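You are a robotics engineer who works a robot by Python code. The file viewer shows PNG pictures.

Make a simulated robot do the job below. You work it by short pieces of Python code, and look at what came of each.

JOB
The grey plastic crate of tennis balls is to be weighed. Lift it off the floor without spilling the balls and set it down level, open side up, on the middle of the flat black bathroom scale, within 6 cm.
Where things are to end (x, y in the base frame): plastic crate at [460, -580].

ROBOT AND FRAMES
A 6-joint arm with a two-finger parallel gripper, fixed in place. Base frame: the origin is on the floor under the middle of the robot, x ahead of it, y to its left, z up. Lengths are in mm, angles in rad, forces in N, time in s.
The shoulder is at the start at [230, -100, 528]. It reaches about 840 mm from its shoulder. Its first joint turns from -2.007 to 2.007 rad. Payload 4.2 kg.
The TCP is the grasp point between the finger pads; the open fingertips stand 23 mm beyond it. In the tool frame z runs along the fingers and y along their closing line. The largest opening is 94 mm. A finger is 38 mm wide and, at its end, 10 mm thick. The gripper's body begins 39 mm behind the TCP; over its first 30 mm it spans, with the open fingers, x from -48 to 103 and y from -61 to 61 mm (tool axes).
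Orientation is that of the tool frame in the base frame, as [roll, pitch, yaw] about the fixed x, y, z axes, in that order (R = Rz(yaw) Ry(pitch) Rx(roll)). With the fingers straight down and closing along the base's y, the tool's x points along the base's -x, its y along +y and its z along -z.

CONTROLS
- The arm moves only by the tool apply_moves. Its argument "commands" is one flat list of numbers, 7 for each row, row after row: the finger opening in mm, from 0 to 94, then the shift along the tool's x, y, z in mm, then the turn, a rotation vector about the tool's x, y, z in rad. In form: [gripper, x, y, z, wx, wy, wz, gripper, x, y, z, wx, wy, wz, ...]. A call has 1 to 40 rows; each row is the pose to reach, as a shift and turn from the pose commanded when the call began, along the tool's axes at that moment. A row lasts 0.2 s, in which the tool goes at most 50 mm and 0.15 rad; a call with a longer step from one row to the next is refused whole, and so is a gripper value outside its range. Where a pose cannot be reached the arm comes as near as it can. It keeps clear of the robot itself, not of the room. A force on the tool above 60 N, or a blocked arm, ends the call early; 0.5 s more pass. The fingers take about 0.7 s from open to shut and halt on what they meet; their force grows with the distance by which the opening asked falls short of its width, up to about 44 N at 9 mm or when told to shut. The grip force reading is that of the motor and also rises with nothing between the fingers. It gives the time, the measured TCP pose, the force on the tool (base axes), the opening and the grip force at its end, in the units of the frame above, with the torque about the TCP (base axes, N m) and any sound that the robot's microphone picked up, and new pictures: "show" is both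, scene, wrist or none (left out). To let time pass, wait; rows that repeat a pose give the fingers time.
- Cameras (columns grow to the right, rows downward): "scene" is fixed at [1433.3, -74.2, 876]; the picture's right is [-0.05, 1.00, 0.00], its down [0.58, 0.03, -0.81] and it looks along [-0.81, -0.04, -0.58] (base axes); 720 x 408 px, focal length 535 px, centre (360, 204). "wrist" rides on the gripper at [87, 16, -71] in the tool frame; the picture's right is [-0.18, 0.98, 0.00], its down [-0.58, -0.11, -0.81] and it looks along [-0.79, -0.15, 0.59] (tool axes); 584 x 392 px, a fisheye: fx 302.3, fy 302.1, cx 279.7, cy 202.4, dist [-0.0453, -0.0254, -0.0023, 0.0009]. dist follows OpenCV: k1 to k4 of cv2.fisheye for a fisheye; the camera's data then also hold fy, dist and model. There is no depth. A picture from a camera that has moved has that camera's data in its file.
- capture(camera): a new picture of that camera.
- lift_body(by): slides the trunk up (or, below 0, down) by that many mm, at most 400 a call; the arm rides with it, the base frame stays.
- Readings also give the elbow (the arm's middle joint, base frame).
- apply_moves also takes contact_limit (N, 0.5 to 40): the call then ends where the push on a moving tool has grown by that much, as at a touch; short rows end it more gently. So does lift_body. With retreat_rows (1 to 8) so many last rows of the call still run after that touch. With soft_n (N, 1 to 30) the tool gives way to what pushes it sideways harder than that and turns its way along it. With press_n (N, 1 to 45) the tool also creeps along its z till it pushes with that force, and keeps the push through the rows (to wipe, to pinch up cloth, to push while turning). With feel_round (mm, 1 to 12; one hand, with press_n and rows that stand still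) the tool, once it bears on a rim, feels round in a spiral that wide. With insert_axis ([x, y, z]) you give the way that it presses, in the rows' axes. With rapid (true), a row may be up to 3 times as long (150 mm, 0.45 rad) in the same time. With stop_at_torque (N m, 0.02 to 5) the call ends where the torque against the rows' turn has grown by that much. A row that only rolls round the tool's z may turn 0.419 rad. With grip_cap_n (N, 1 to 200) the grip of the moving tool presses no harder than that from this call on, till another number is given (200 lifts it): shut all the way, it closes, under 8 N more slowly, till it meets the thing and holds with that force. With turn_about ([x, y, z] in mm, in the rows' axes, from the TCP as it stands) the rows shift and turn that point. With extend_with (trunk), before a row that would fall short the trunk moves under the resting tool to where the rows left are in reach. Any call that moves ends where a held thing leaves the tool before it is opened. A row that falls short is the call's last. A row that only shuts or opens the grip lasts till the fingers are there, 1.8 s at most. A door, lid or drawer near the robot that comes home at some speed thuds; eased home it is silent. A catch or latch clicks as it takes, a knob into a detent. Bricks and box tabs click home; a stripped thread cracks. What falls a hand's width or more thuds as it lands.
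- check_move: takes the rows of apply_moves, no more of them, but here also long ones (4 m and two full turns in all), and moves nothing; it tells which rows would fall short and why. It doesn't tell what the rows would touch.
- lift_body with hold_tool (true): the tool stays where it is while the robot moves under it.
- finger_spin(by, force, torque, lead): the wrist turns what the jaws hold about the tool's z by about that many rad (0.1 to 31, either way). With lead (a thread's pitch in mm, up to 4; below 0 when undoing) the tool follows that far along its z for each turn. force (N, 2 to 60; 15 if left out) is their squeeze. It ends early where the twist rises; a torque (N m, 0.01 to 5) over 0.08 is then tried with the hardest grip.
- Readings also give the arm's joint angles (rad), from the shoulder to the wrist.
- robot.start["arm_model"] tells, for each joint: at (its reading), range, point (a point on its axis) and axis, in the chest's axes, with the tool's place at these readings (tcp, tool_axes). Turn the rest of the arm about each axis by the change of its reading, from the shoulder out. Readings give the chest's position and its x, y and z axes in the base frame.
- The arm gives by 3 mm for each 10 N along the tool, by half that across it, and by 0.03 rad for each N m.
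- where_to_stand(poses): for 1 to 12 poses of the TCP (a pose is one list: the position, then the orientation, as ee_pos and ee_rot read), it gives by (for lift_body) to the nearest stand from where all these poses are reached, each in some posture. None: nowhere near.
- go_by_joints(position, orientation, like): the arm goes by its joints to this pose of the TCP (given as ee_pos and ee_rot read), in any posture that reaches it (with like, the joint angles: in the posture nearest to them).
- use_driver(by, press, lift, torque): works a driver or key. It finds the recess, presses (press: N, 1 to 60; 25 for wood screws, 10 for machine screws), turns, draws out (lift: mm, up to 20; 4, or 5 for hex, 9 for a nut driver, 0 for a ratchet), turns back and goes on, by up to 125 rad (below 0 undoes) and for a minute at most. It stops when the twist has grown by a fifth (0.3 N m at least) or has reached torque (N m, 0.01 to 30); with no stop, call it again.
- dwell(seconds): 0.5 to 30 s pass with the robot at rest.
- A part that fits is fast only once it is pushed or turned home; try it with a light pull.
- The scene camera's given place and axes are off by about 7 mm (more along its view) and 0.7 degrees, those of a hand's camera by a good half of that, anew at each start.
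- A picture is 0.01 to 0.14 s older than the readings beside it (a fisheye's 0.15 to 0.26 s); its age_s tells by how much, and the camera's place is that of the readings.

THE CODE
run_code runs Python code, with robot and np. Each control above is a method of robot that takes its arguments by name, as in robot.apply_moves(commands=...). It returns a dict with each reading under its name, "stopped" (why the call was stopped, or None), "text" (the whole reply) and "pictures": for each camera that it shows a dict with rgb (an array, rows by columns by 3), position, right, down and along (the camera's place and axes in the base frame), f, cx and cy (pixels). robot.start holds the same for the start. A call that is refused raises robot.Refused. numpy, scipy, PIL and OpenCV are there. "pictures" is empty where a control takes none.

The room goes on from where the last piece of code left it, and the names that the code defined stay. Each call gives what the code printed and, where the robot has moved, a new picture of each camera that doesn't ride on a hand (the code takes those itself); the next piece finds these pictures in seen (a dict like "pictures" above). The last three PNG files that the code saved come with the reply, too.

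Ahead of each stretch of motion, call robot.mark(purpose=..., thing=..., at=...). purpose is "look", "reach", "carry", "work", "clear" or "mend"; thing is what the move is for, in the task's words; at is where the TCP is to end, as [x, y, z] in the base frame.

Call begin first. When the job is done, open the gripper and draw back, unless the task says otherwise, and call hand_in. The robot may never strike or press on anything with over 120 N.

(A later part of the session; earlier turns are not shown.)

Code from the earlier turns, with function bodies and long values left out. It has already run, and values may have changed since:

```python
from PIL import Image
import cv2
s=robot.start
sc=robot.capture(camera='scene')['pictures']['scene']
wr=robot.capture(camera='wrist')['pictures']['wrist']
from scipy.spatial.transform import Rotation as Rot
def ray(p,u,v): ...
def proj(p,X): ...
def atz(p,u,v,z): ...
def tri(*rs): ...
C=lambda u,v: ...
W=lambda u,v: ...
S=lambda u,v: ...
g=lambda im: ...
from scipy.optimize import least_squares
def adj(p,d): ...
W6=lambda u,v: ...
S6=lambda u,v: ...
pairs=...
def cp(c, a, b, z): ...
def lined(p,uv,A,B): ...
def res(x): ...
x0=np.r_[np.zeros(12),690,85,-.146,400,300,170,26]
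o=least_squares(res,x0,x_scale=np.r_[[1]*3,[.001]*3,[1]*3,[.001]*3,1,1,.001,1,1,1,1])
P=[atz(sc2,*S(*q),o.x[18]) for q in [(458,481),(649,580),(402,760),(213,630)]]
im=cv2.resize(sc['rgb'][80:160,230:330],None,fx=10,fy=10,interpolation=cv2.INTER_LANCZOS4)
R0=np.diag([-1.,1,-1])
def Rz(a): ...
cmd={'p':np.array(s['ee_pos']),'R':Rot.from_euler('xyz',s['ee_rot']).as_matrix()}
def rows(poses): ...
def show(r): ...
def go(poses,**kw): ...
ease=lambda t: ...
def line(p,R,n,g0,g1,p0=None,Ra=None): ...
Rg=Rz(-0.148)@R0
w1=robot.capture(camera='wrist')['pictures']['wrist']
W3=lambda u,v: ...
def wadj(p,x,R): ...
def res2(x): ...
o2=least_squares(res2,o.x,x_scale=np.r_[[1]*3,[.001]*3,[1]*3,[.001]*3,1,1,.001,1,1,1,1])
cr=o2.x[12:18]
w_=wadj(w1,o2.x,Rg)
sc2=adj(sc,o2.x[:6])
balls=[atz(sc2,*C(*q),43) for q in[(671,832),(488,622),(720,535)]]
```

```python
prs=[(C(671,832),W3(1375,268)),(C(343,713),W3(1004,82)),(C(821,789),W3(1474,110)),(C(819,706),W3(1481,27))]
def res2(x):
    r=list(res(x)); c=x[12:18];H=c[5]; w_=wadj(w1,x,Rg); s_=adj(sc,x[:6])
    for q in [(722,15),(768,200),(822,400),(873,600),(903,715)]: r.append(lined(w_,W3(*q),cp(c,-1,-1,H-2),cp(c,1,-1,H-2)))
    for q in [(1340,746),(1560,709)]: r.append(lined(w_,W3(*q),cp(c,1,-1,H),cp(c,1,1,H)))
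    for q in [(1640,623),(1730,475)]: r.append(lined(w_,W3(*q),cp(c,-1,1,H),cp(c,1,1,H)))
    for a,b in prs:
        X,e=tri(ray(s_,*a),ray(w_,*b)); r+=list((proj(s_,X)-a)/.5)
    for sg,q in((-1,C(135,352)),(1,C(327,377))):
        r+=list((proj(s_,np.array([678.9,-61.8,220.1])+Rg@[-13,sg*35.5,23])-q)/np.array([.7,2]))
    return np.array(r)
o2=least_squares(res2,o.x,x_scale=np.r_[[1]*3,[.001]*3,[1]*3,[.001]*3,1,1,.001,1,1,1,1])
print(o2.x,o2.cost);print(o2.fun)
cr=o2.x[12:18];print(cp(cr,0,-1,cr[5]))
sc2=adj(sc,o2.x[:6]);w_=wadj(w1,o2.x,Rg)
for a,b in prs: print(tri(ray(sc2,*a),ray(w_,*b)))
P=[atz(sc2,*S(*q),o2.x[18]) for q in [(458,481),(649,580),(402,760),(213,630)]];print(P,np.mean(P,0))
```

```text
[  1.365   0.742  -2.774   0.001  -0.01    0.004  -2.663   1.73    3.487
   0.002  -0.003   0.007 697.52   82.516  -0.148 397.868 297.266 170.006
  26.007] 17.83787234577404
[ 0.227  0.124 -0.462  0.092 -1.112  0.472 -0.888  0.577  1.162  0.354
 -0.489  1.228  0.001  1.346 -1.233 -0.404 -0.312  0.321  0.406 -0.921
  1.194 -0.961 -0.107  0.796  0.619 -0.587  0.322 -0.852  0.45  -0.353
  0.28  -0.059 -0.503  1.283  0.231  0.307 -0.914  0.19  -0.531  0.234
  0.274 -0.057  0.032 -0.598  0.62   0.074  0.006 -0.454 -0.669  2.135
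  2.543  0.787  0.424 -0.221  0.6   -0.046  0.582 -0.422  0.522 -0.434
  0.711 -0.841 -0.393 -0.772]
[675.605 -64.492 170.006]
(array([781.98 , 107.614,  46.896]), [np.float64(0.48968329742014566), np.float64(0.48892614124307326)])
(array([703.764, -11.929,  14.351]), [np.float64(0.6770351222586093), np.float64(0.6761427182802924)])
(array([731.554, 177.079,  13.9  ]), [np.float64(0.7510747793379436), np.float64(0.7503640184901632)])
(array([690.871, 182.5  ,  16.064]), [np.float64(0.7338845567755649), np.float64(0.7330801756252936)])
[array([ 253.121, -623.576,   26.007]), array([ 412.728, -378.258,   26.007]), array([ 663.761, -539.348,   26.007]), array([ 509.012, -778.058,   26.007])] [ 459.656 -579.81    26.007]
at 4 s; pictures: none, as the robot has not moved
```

```python
cmd['p']=np.array([678.9,-62.0,220.5])
robot.mark(purpose='reach',thing='plastic crate',at=[677,-60,137])
G=np.array([677,-60.3,137.])
r=go(line(G,Rg,7,60,45)+[(0,G,Rg)]*2)
w2=robot.capture(camera='wrist')['pictures']['wrist']
Image.fromarray(g(w2['rgb'])).resize((1752,1176),Image.LANCZOS).save('w.png')
s2=robot.capture(camera='scene')['pictures']['scene']
Image.fromarray(s2['rgb'][190:408,340:580]).resize((1200,1090),Image.LANCZOS).save('c.png')
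```

```text
time: 6.0
ee_pos: [677.2, -60.3, 138.1]
ee_rot: [3.104, -0.003, 2.997]
ft_force: [0.4, 2.0, -0.2]
mean force: [-0.34, 1.52, 0.29]
moment: [1.26, -0.21, 0.05]
grip_width: 10.0
gripper_force: 43.9
joint angles: [-0.066, 1.234, 0.0, 1.682, -0.038, 0.218, 0.22]
elbow: [570.3, -79.1, 609.7]
joints allow a turn about the tool's z of: [2.618, -3.142]
trunk travel left (down, up): [-123.0, 867.0]
chest position: [230.5, 0.2, 526.8]
chest axes: [[1.0, 0.0001, -0.0001], [-0.0001, 1.0, 0.0001], [0.0001, -0.0001, 1.0]]
at 6 s; pictures: scene, w.png, c.png
```

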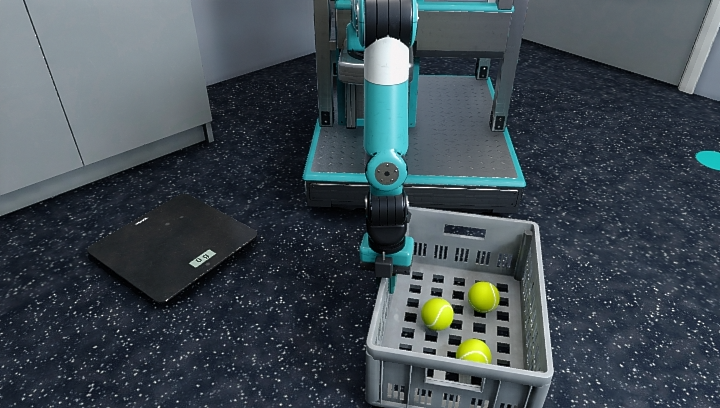

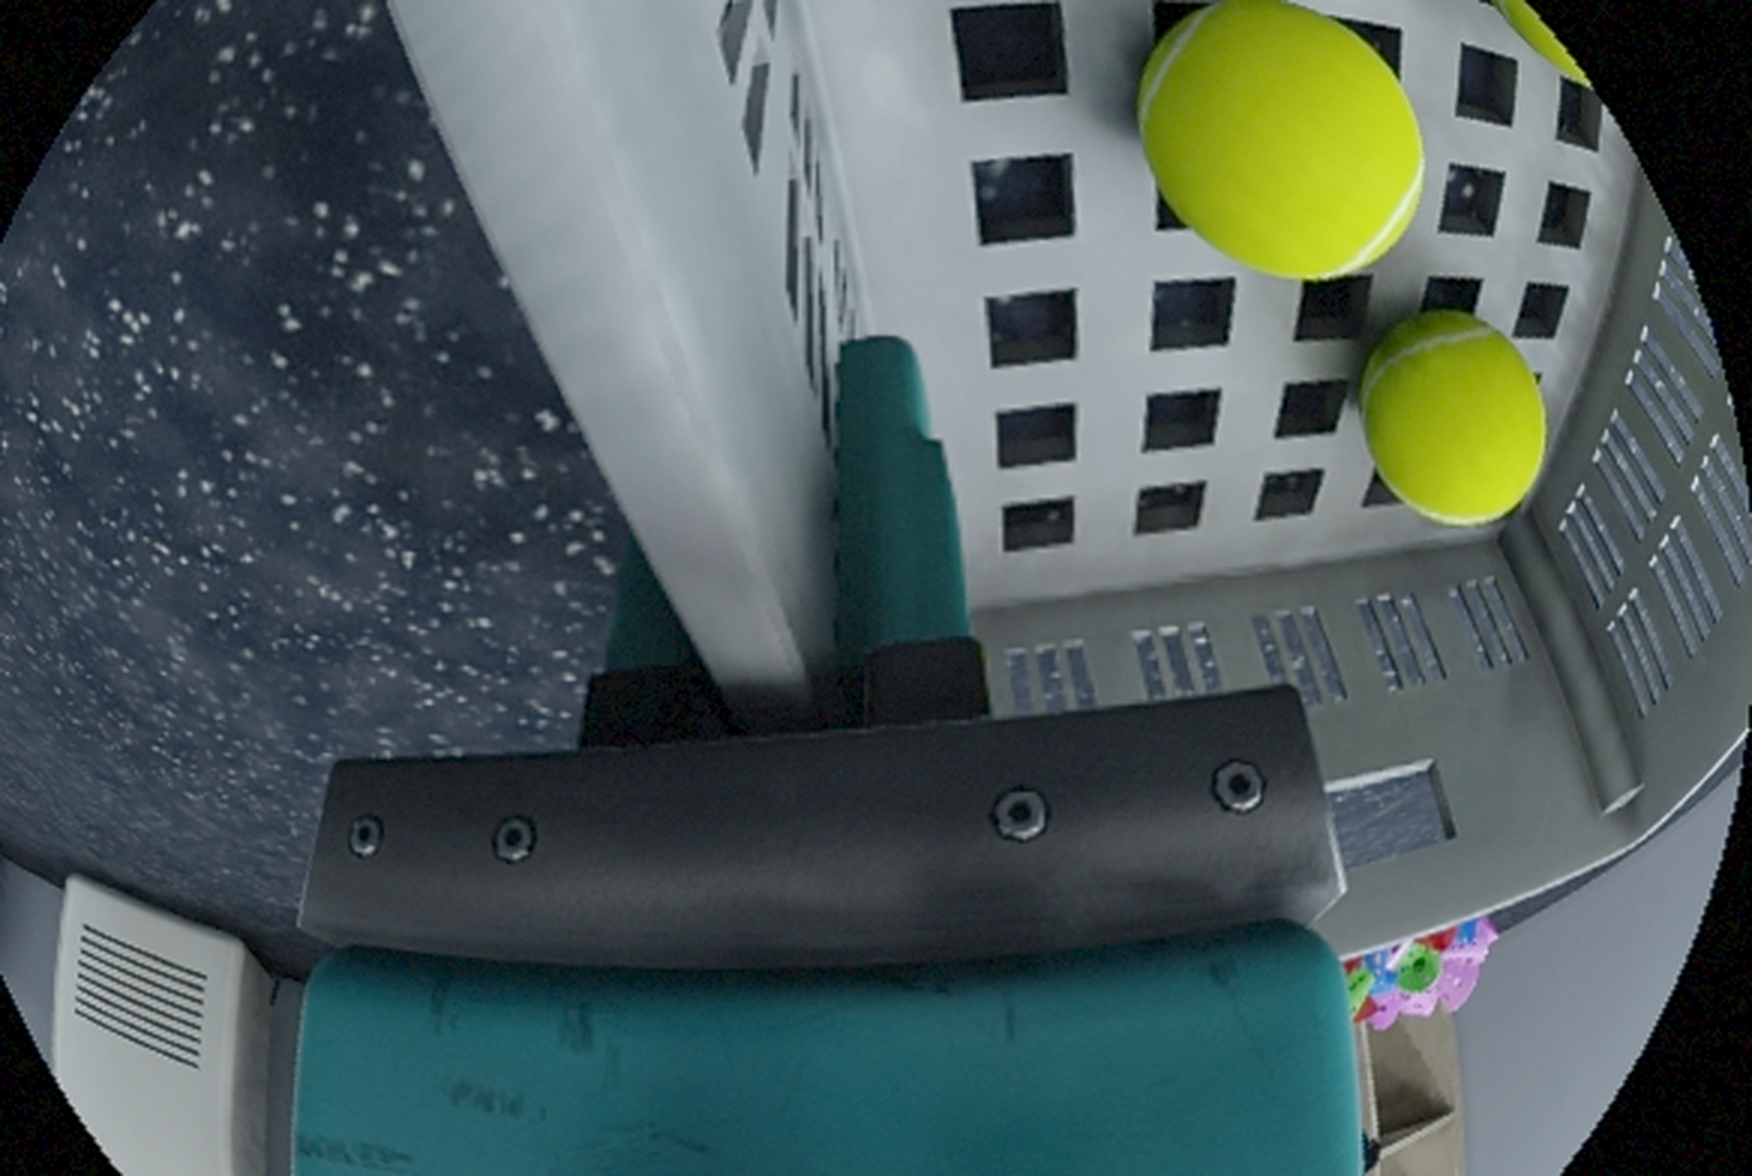

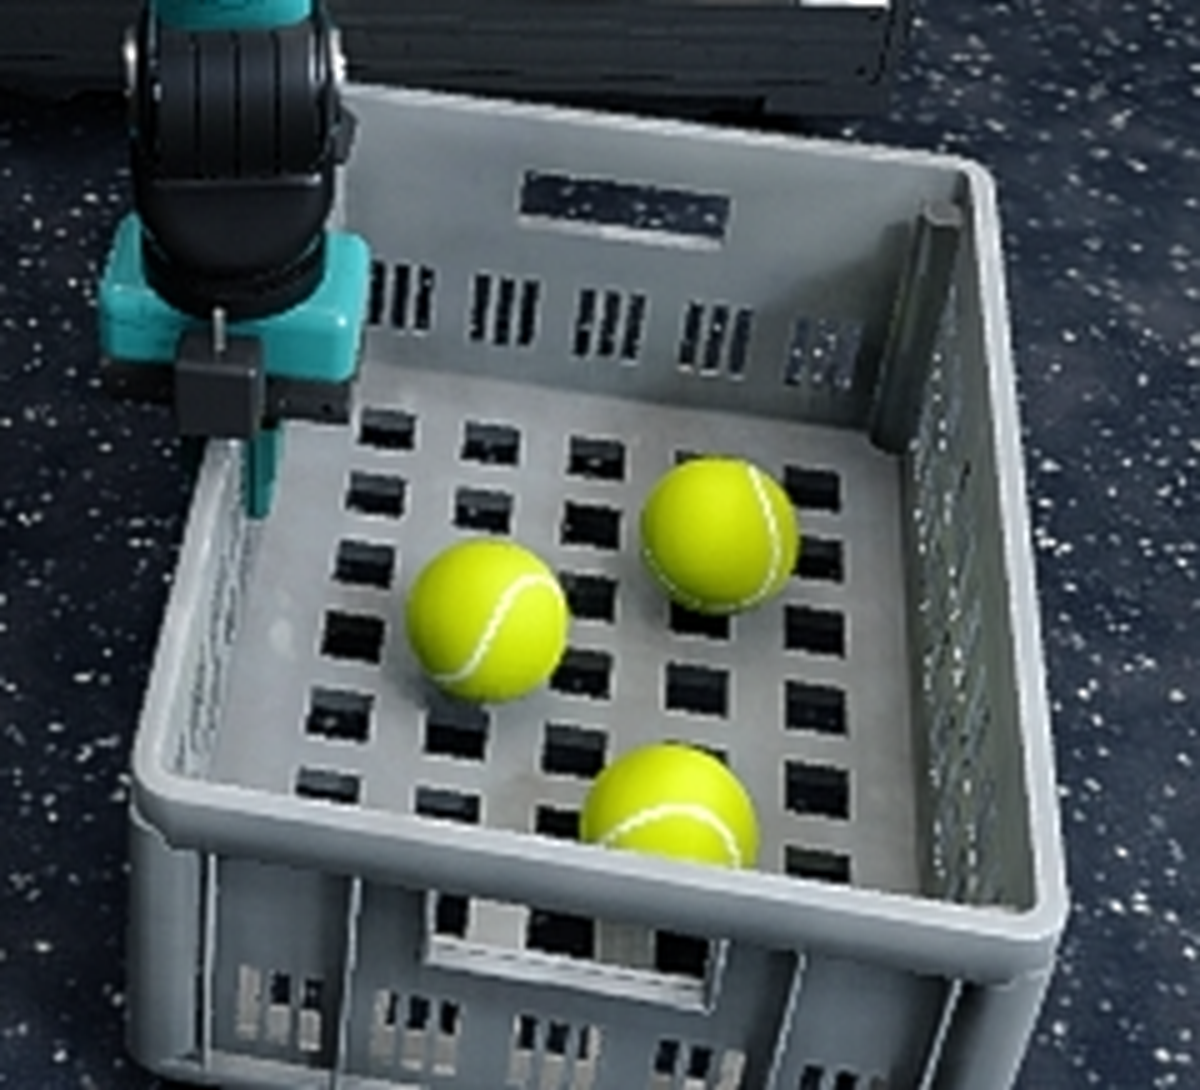

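```python
ax=np.array([np.cos(-.148),np.sin(-.148),0])
Rr=lambda a:Rot.from_rotvec(ax*a).as_matrix()
robot.mark(purpose='carry',thing='plastic crate',at=[382,-701,164])
n=9
poses=[(0,G+[0,0,75*ease(i/n)],Rr(0.11*ease(min(1,i/3)))@Rg) for i in range(1,n+1)]
r=go(poses)
w3=robot.capture(camera='wrist')['pictures']['wrist']
Image.fromarray(g(w3['rgb'])).resize((1752,1176),Image.LANCZOS).save('w.png')
s3=robot.capture(camera='scene')['pictures']['scene']
Image.fromarray(s3['rgb'][160:408,340:600]).resize((1300,1240),Image.LANCZOS).save('c.png')
```

```text
time: 8.1
ee_pos: [677.2, -59.9, 213.6]
ee_rot: [3.032, -0.001, 2.994]
ft_force: [-0.2, 0.4, 0.0]
moment: [0.02, 0.02, 0.02]
grip_width: 0.0
gripper_force: 34.5
joint angles: [-0.028, 1.037, 0.0, 1.812, -0.112, 0.272, 0.208]
elbow: [552.4, -89.1, 675.6]
joints allow a turn about the tool's z of: [2.793, -3.142]
trunk travel left (down, up): [-123.0, 867.0]
chest position: [230.5, 0.3, 526.8]
chest axes: [[1.0, 0.0001, -0.0001], [-0.0001, 1.0, 0.0001], [0.0001, -0.0001, 1.0]]
stopped in row 9: the held thing left the tool; the commanded pose is now the measured one
at 8 s; pictures: scene, w.png, c.png
```

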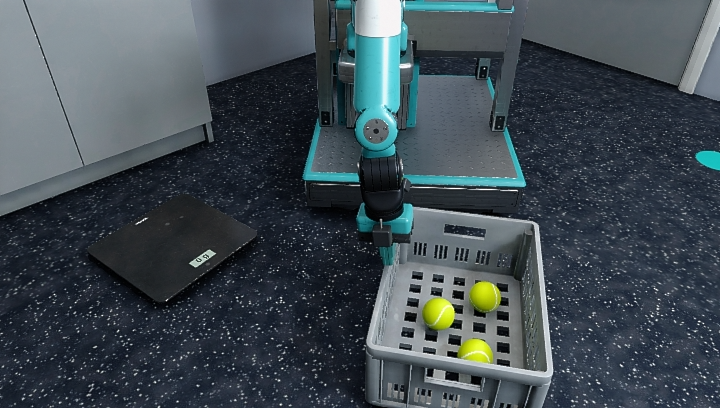

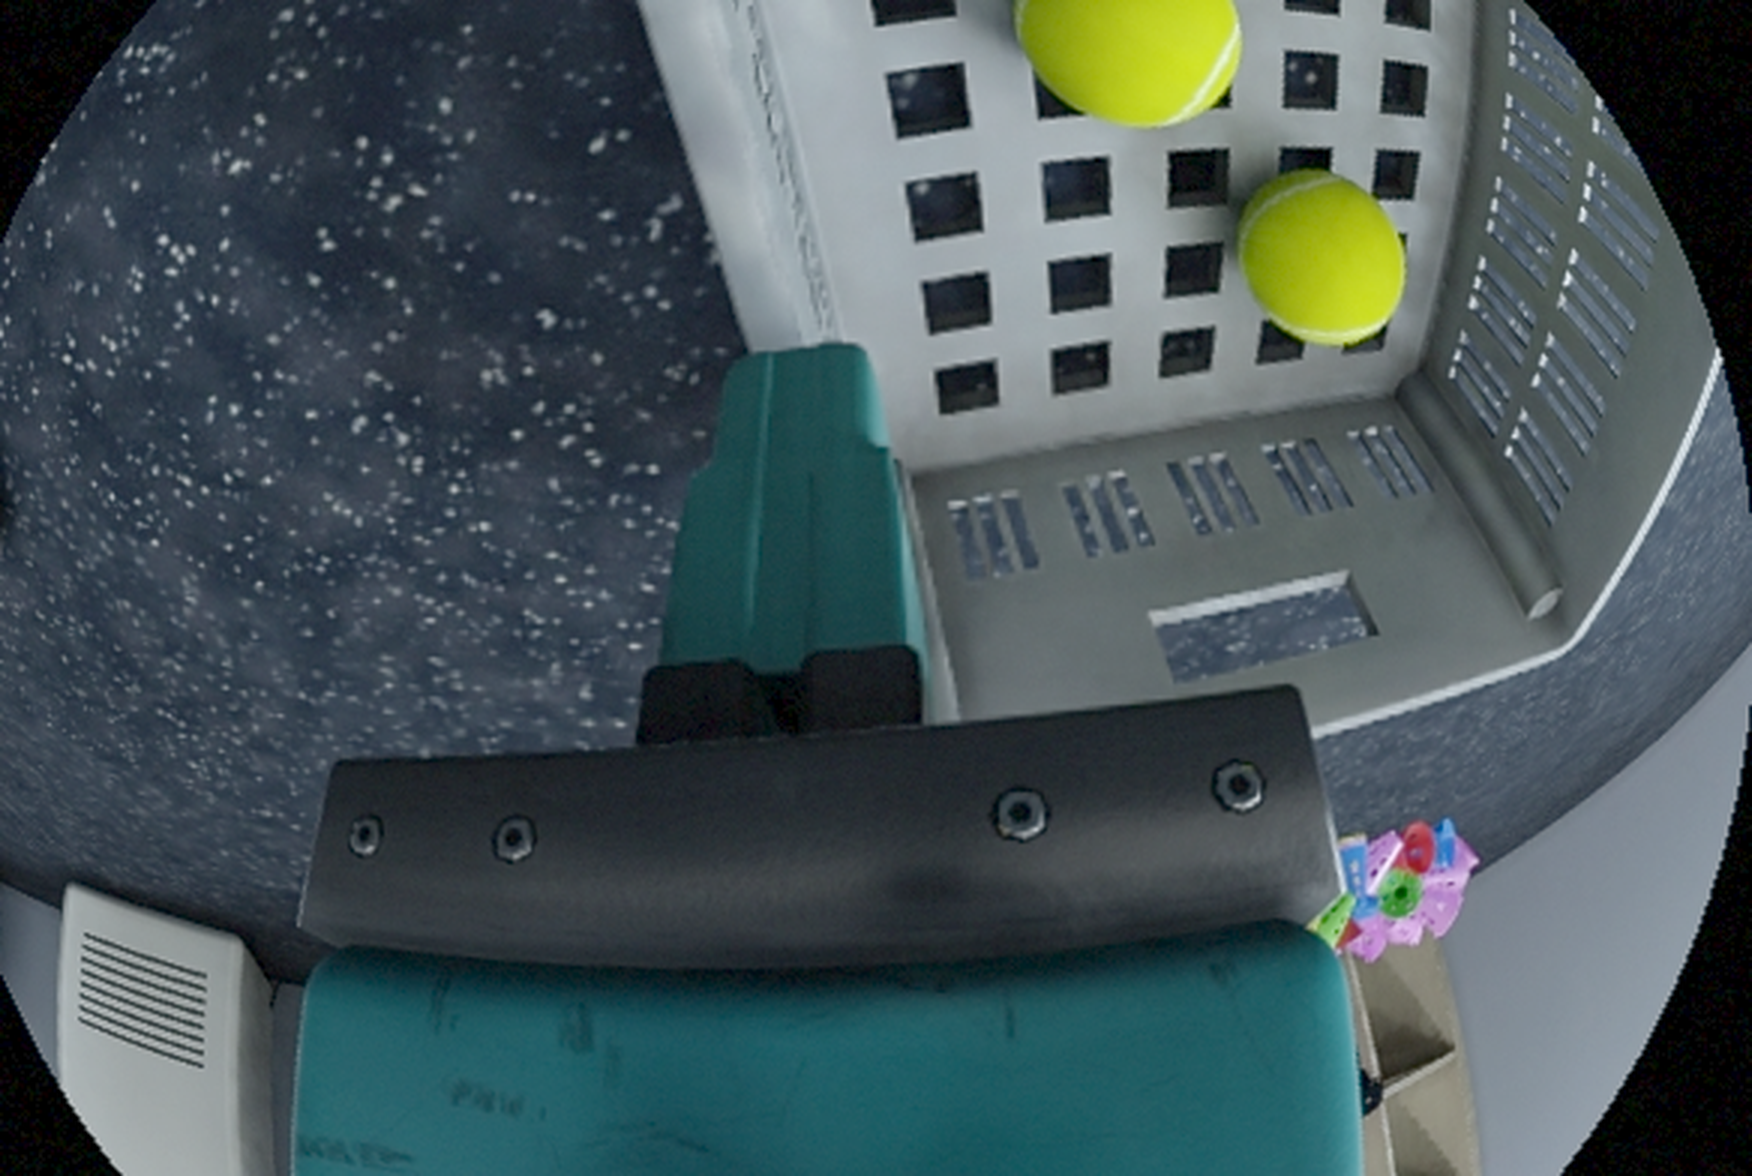

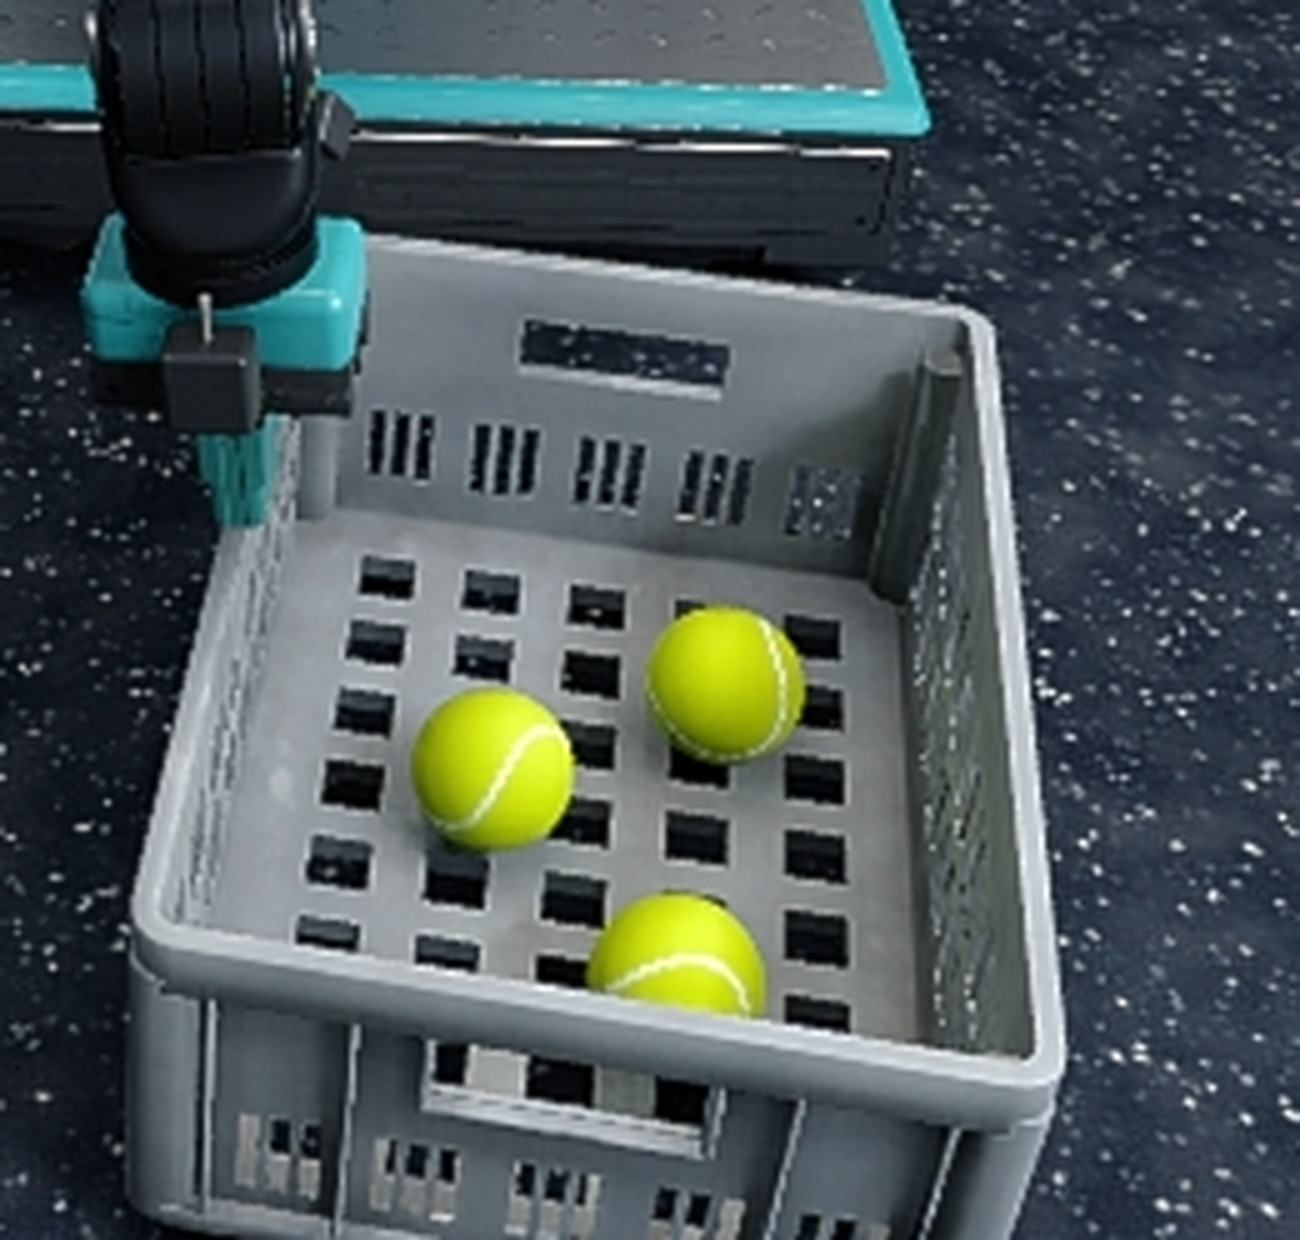

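```python
print(r['stopped'],cmd)
# pad outline in tool frame
Rs=Rot.from_euler('xyz',s['ee_rot']).as_matrix(); ps=np.array(s['ee_pos'])
for q in[(485,408),(573,555),(370,712),(410,750),(545,745)]:
    o_,d=ray(wr,*W3(*q)); o_=Rs.T@(o_-ps); d=Rs.T@d
    print(q,o_+d*(-47-o_[1])/d[1])
def tocr(X):
    d=np.array(X)-[cr[0],cr[1],0]; return Rz(-cr[2])@d
def onpl(p,uv,k,val):
    o_,d=ray(p,*uv); o_=tocr(o_); d=Rz(-cr[2])@d; return o_+d*(val-o_[k])/d[k]
w0=adj(wr,o2.x[6:12])
print('outer wall')
for q in[(500,838),(435,775),(598,545),(360,860),(420,480),(360,585),(285,430),(335,318),(228,525),(510,670)]: print(q,onpl(w0,W6(*q),1,-cr[4]/2))
print('front wall')
for q in[(580,865),(575,912),(575,975),(440,895),(722,945)]: print(q,onpl(sc2,C(*q),0,cr[3]/2))
print('inner floor edges')
for q in[(600,402),(912,600),(925,850),(262,520),(222,720)]: print(q,onpl(sc2,C(*q),2,14))
for q in[(868,100),(900,300),(1200,432),(1530,200)]: print(q,onpl(w_,W3(*q),2,14))
# rectified side view from first wrist picture
us=np.arange(-210,210,.33);zs=np.arange(185,-10,-.33)
U,Z=np.meshgrid(us,zs)
X=np.stack([U,np.full_like(U,-cr[4]/2),Z],-1)@Rz(cr[2]).T+[cr[0],cr[1],0]
def projN(p,X):
    d=X-p['position'];c=np.stack([d@p['right'],d@p['down'],d@p['along']],-1)
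    if 'dist' in p:
        rr=np.hypot(c[...,0],c[...,1]);th=np.arctan2(rr,c[...,2]);k=p['dist'];td=th*(1+k[0]*th**2+k[1]*th**4+k[2]*th**6+k[3]*th**8)
        return (p['cx']+p['f']*td*c[...,0]/rr).astype('f4'),(p['cy']+p['fy']*td*c[...,1]/rr).astype('f4')
    return (p['cx']+p['f']*c[...,0]/c[...,2]).astype('f4'),(p['cy']+p['f']*c[...,1]/c[...,2]).astype('f4')
Image.fromarray(cv2.remap(g(wr['rgb']),*projN(w0,X),cv2.INTER_CUBIC)).save('c.png')
```

```text
stopped in row 9: the held thing left the tool; the commanded pose is now the measured one {'p': array([677.2, -59.9, 213.6]), 'R': array([[-0.989,  0.146,  0.015],
       [ 0.147,  0.983,  0.108],
       [ 0.001,  0.109, -0.994]])}
(485, 408) [ 19.886 -47.     19.005]
(573, 555) [-13.076 -47.     18.853]
(370, 712) [ 21.724 -47.    -30.805]
(410, 750) [ 13.419 -47.    -30.943]
(545, 745) [-16.301 -47.    -14.344]
outer wall
(500, 838) [ -99.421 -148.633  170.856]
(435, 775) [ -84.959 -148.633  142.916]
(598, 545) [-170.846 -148.633  143.612]
(360, 860) [ -43.628 -148.633  140.706]
(420, 480) [-126.725 -148.633   84.393]
(360, 585) [ -87.354 -148.633   84.876]
(285, 430) [ -87.897 -148.633   29.454]
(335, 318) [-128.85  -148.633   27.95 ]
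(228, 525) [ -45.189 -148.633   26.361]
(510, 670) [-125.842 -148.633  142.467]
front wall
(580, 865) [198.934  -3.252 170.044]
(575, 912) [198.934  -2.351 146.32 ]
(575, 975) [198.934   1.026 113.872]
(440, 895) [198.934 -45.527 143.521]
(722, 945) [198.934  44.686 142.06 ]
inner floor edges
(600, 402) [-186.693    0.326   14.   ]
(912, 600) [-89.594 137.398  14.   ]
(925, 850) [ 42.444 137.13   14.   ]
(262, 520) [ -80.869 -142.083   14.   ]
(222, 720) [  33.426 -141.072   14.   ]
(868, 100) [  21.536 -136.371   14.   ]
(900, 300) [ 105.602 -137.844   14.   ]
(1200, 432) [190.821 -13.258  14.   ]
(1530, 200) [ 58.23  141.638  14.   ]
at 8 s; pictures: c.png
```

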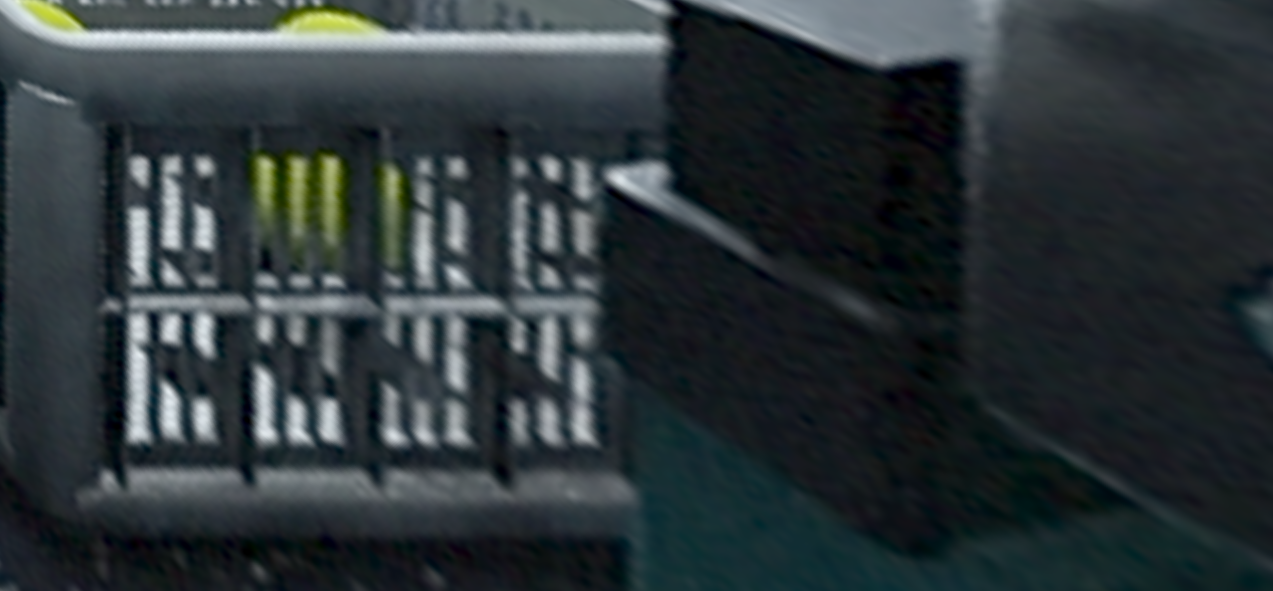

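```python
robot.mark(purpose='mend',thing='plastic crate',at=[677,-61,143])
G=np.array([676.5,-61,143.]);Rg2=Rr(0.08)@Rg
poses=line(G,Rg2,8,36,36)
r=go(poses+[(0,G,Rg2)]*3)
def pics(tag=''):
    w=robot.capture(camera='wrist')['pictures']['wrist']
    Image.fromarray(g(w['rgb'])).resize((1168,784),Image.LANCZOS).save('w.png')
    s_=robot.capture(camera='scene')['pictures']['scene']
    return w,s_
w4,s4=pics()
```

```text
time: 10.9
ee_pos: [676.0, -61.8, 141.7]
ee_rot: [3.094, 0.005, 2.994]
ft_force: [0.2, 0.5, -0.3]
mean force: [0.27, 1.52, 0.46]
moment: [-1.03, 0.1, 0.07]
grip_width: 9.7
gripper_force: 43.8
joint angles: [-0.059, 1.222, 0.0, 1.698, -0.047, 0.209, 0.216]
elbow: [571.4, -76.7, 613.4]
joints allow a turn about the tool's z of: [2.793, -3.142]
trunk travel left (down, up): [-123.0, 867.0]
chest position: [230.5, 0.3, 526.8]
chest axes: [[1.0, 0.0001, -0.0001], [-0.0001, 1.0, 0.0], [0.0001, 0.0, 1.0]]
at 11 s; pictures: scene, w.png
```

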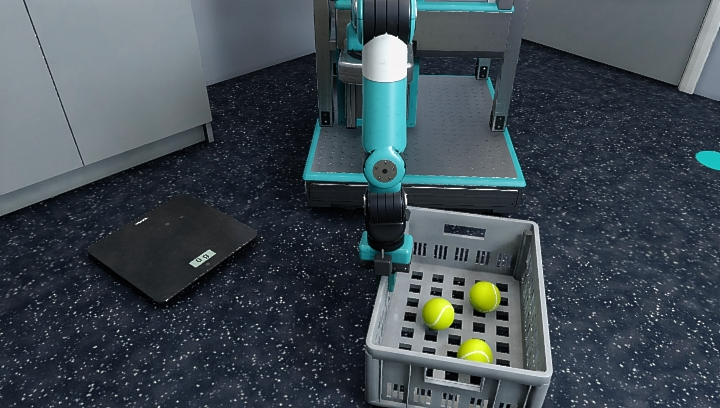

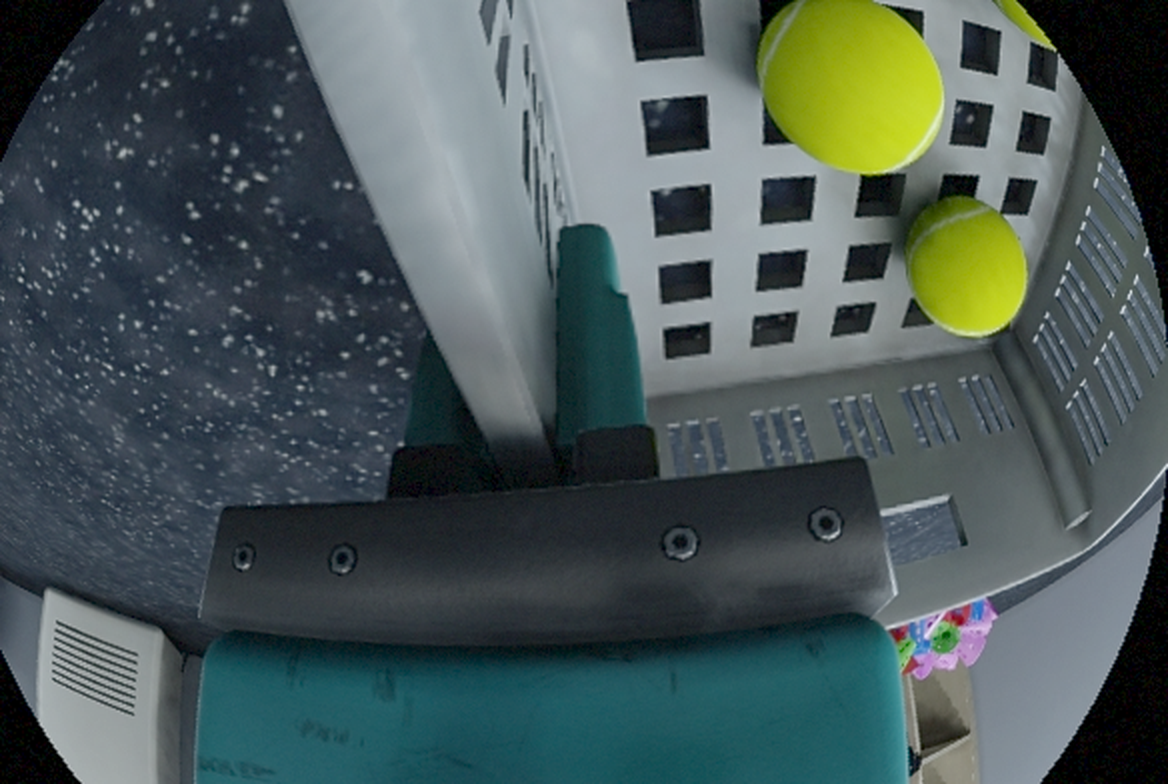

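```python
robot.mark(purpose='mend',thing='plastic crate',at=[677,-61,153])
r=go(line(G+[0,0,10],Rg2,5,0,0))
w5,s5=pics()
Image.fromarray(np.hstack([s4['rgb'][190:408,340:580],s5['rgb'][190:408,340:580]])).resize((1920,872),Image.LANCZOS).save('c.png')
```

```text
time: 12.2
ee_pos: [674.8, -62.3, 148.8]
ee_rot: [3.114, 0.004, 2.993]
ft_force: [0.2, 0.0, -11.4]
moment: [-1.62, 0.18, 0.01]
grip_width: 9.7
gripper_force: 43.6
joint angles: [-0.072, 1.203, 0.0, 1.712, -0.026, 0.216, 0.225]
elbow: [565.8, -76.4, 617.2]
joints allow a turn about the tool's z of: [2.793, -3.142]
trunk travel left (down, up): [-123.0, 867.0]
chest position: [230.7, 0.3, 526.6]
chest axes: [[1.0, 0.0, -0.0004], [0.0, 1.0, 0.0], [0.0004, 0.0, 1.0]]
at 12 s; pictures: scene, w.png, c.png
```

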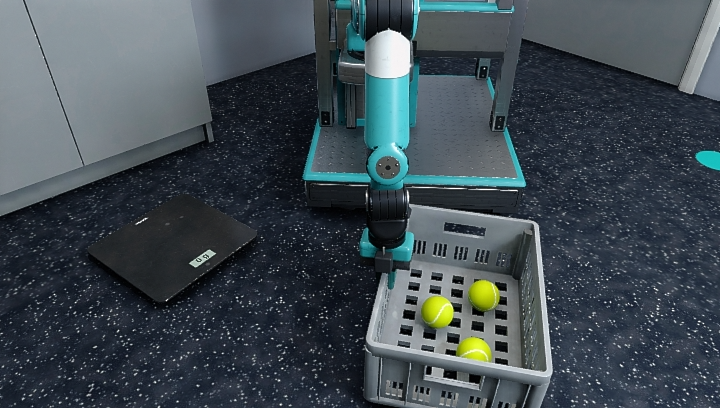

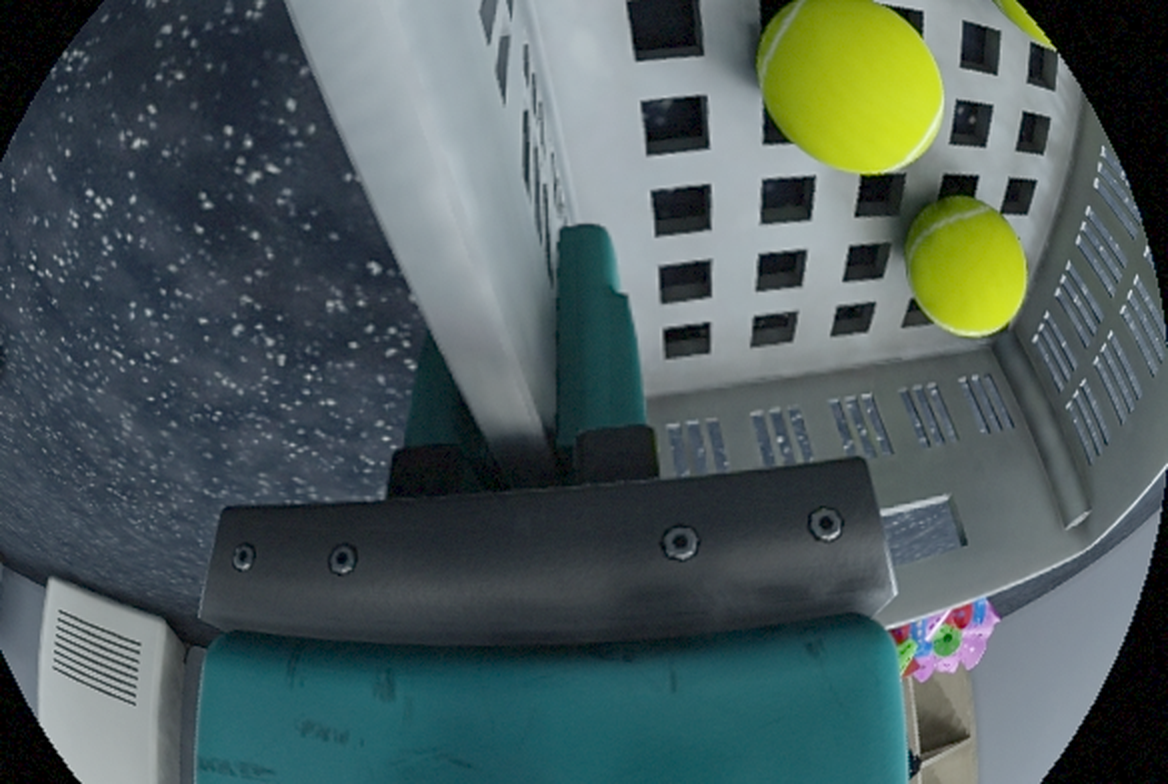

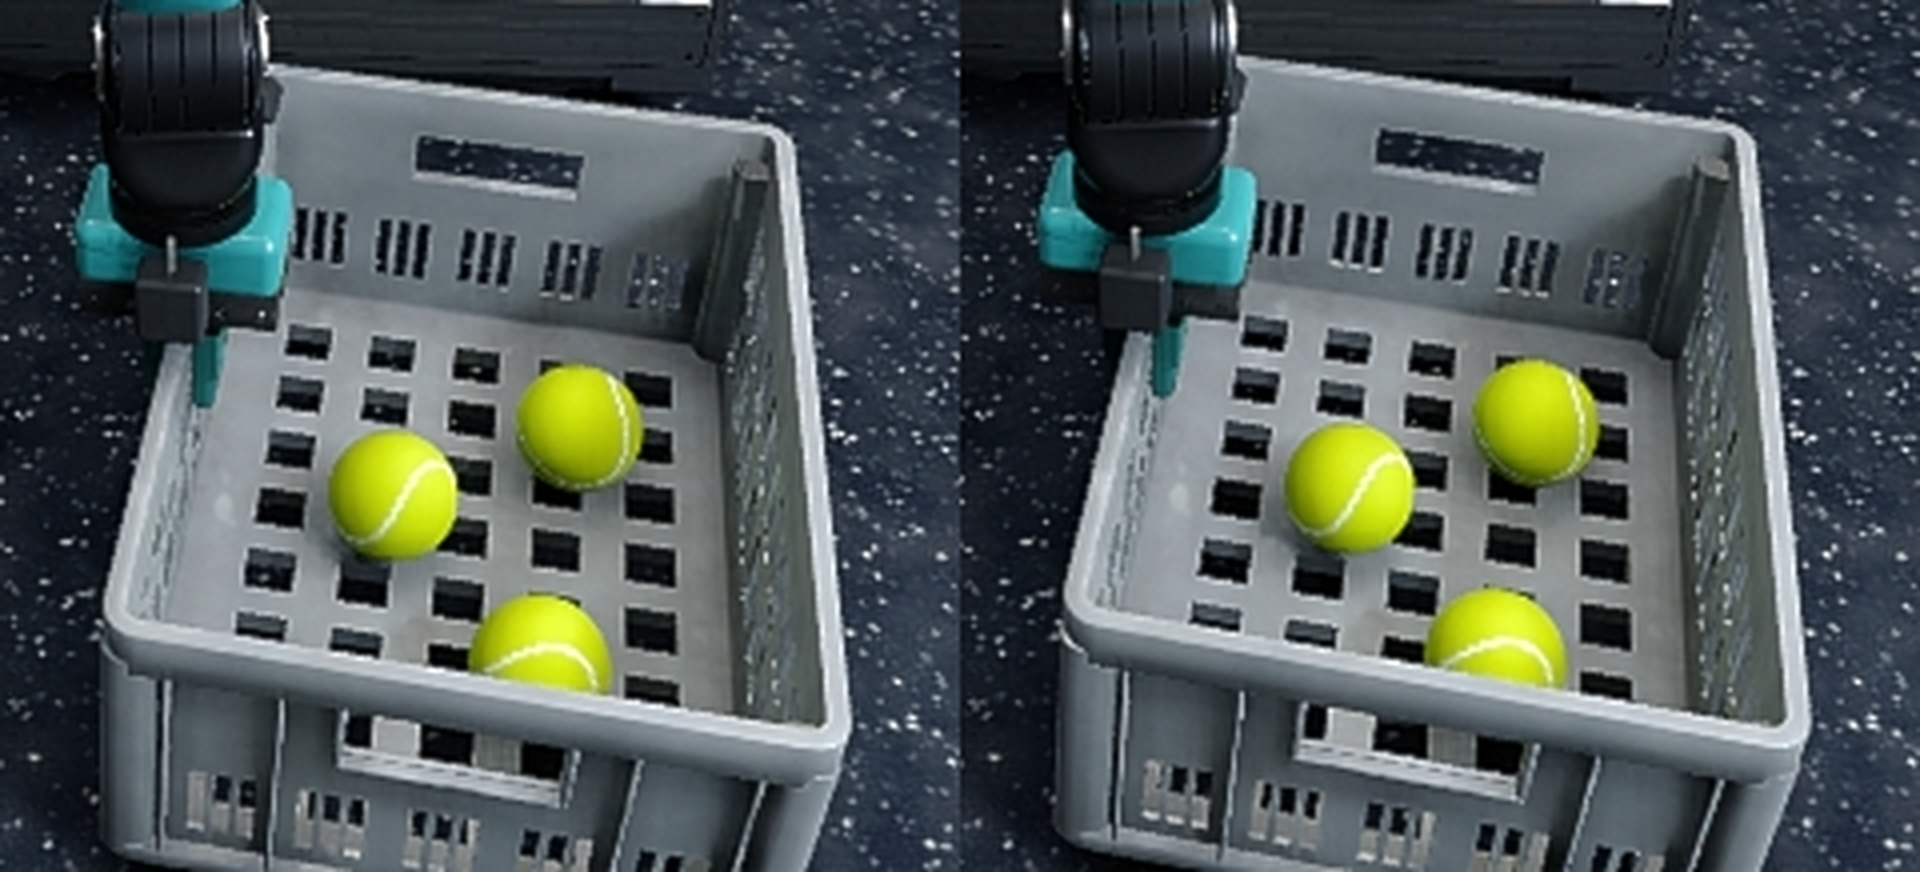

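```python
def slip(a,b):
    out=[]
    for (x0,y0,x1,y1) in[(315,40,365,125),(330,195,520,230),(235,5,275,60)]:
        A=cv2.cvtColor(a['rgb'],cv2.COLOR_RGB2GRAY).astype('f4')[y0:y1,x0:x1];B=cv2.cvtColor(b['rgb'],cv2.COLOR_RGB2GRAY).astype('f4')[y0:y1,x0:x1]
        try:
            _,M=cv2.findTransformECC(A,B,np.eye(2,3,dtype='f4'),cv2.MOTION_TRANSLATION);out.append(M[:,2])
        except Exception as e: out.append(None)
    return out
print(slip(w4,w5))
robot.mark(purpose='carry',thing='plastic crate',at=[383,-701,168])
Rg3=Rr(0.10)@Rg
r=go(line(G+[0,0,64],Rg3,13,0,0))
w6,s6=pics(); print(slip(w5,w6))
```

```text
[array([-0.124, -0.112], dtype=float32), array([-0.015, -0.217], dtype=float32), array([-0.015,  0.085], dtype=float32)]
time: 15.6
ee_pos: [675.6, -62.2, 206.5]
ee_rot: [3.046, 0.002, 2.994]
ft_force: [0.2, 0.4, -11.8]
moment: [-1.77, 0.26, -0.02]
grip_width: 9.8
gripper_force: 44.0
joint angles: [-0.031, 1.051, 0.0, 1.806, -0.098, 0.264, 0.206]
elbow: [554.0, -91.6, 671.1]
joints allow a turn about the tool's z of: [2.793, -3.142]
trunk travel left (down, up): [-123.0, 867.0]
chest position: [230.7, 0.3, 526.7]
chest axes: [[1.0, 0.0, -0.0004], [0.0, 1.0, 0.0], [0.0004, 0.0, 1.0]]
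[array([-0.709, -0.099], dtype=float32), array([-0.269, -0.279], dtype=float32), array([-0.309, -0.186], dtype=float32)]
at 16 s; pictures: scene, w.png
```

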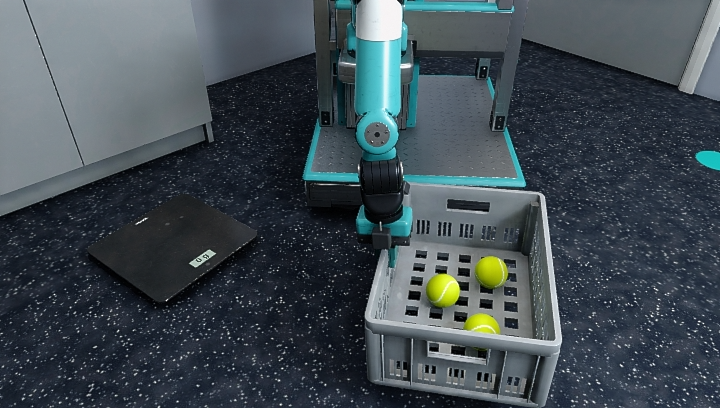

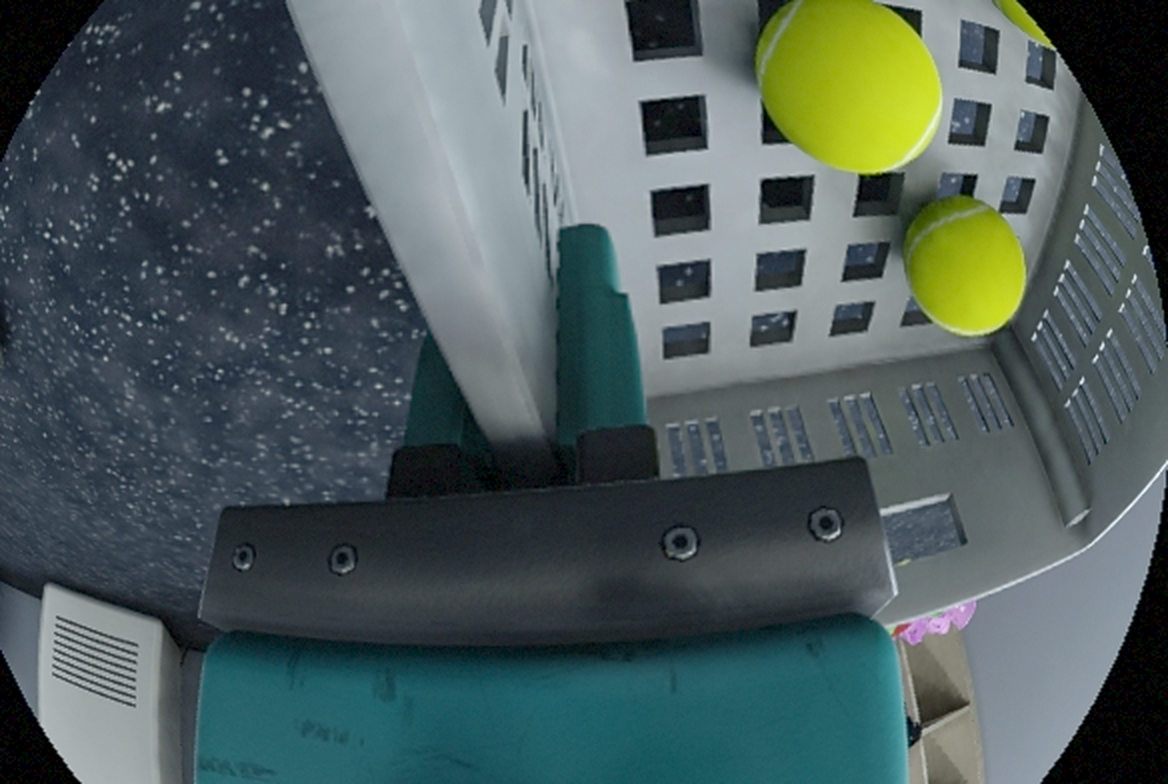

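```python
print('platform corner',tri(ray(sc2,*S(758,447)),ray(w0,*W3(1015,52))))
print([atz(sc2,*S(*q),100) for q in[(758,447),(1314,464)]])
cabA,cabB=atz(sc2,*S(0,488),100),atz(sc2,*S(530,302),100);print(cabA,cabB)
c0=np.array([cr[0]-.3,cr[1]-2.0,0]); off=cmd['p']-c0
c1=np.array([460,-580,0.]); cc=np.array([730,-430,0.]); dyaw=-0.566+0.148
tt=np.linspace(0,1,400);B=(1-tt)[:,None]**2*c0+2*((1-tt)*tt)[:,None]*cc+tt[:,None]**2*c1
L=np.r_[0,np.cumsum(np.linalg.norm(np.diff(B,axis=0),axis=1))]
n=30;poses=[];cl=[]
for i in range(1,n+1):
    e=ease(i/n);c=np.array([np.interp(e*L[-1],L,B[:,k]) for k in range(3)])
    roll=0.10-0.05*ease(min(1,i/10)); dz=-12*ease(max(0,(i-22)/8))
    poses.append((0,c+Rz(dyaw*e)@off+[0,0,dz],Rz(dyaw*e)@Rr(roll)@Rg))
    cx=[c[0],c[1],-.148+dyaw*e,400,300]
    pts=np.array([cp(cx,a,b,0) for a in np.linspace(-1,1,21) for b in np.linspace(-1,1,21)])
    d=np.hypot(np.maximum(pts[:,0]-340,0),np.maximum(np.abs(pts[:,1])-285,0)).min()
    nn=np.cross(cabB-cabA,[0,0,1]);nn/=np.linalg.norm(nn)
    cl.append((round(d),round(np.abs((pts-cabA)@nn).min())))
print(cl,poses[-1][1],max(np.linalg.norm(poses[i+1][1]-poses[i][1]) for i in range(n-1)))
print(robot.check_move(commands=rows(poses))['text'])
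```

```text
platform corner (array([ 326.119, -274.916,  131.327]), [np.float64(0.8188720593258902), np.float64(0.8192393179479551)])
[array([ 279.051, -282.604,  100.   ]), array([280.453, 290.771, 100.   ])]
[  392.274 -1028.364   100.   ] [ -28.685 -609.4    100.   ]
[(137, 760), (137, 757), (137, 750), (137, 742), (137, 730), (136, 717), (135, 701), (133, 683), (131, 662), (127, 640), (123, 616), (117, 590), (111, 562), (109, 533), (111, 502), (112, 471), (112, 439), (111, 406), (109, 375), (105, 344), (101, 314), (95, 286), (89, 261), (83, 239), (76, 220), (72, 204), (69, 192), (69, 183), (69, 178), (69, 176)] [ 383.617 -700.921  195.   ] 38.633010310687496
every row is in reach
at 16 s; pictures: scene
```

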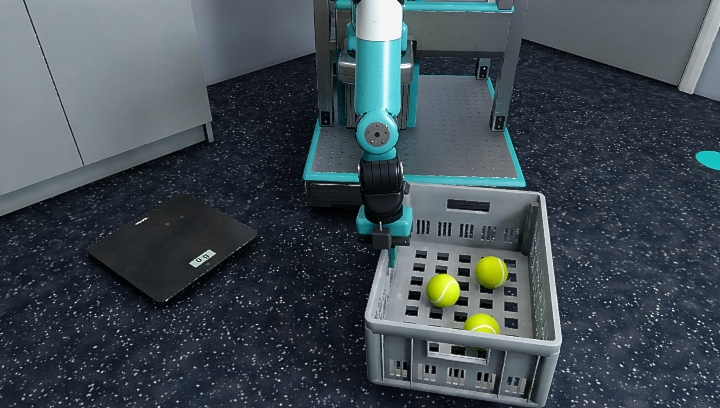

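```python
robot.mark(purpose='carry',thing='plastic crate',at=[384,-701,168])
r=go(poses)
w7,s7=pics(); print(slip(w6,w7))
def overlay(s_,c,z,name='c.png'):
    im=cv2.resize(g(s_['rgb'][100:330,20:320]),None,fx=5,fy=5,interpolation=cv2.INTER_LANCZOS4)
    f=lambda X:tuple(int(v) for v in (proj(sc2,X)-[20,100]+.5)*5)
    Q=[cp(c,a,b,z) for a,b in[(-1,-1),(-1,1),(1,1),(1,-1)]]
    for i in range(4):
        cv2.line(im,f(Q[i]),f(Q[(i+1)%4]),(255,0,0),1); cv2.line(im,f(P[i]),f(P[(i+1)%4]),(0,255,0),1)
    Image.fromarray(im).save(name)
overlay(s7,[460,-580,-.566,cr[3],cr[4]],170+r['ee_pos'][2]-141.7)
```

```text
time: 23.4
ee_pos: [382.5, -701.5, 195.4]
ee_rot: [3.091, -0.005, 2.573]
ft_force: [-0.3, -0.6, -12.3]
moment: [-1.53, 0.92, -0.01]
grip_width: 10.5
gripper_force: 44.2
joint angles: [1.34, 1.487, 0.0, 0.7, -0.061, 0.993, -0.721]
elbow: [310.6, -439.9, 520.7]
joints allow a turn about the tool's z of: [3.665, -2.269]
trunk travel left (down, up): [-123.0, 867.0]
chest position: [230.6, 0.1, 526.7]
chest axes: [[1.0, 0.0, -0.0003], [0.0, 1.0, 0.0005], [0.0003, -0.0005, 1.0]]
[array([-0.107, -0.185], dtype=float32), array([-0.622, -0.483], dtype=float32), array([-0.118, -0.896], dtype=float32)]
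at 23 s; pictures: scene, w.png, c.png
```

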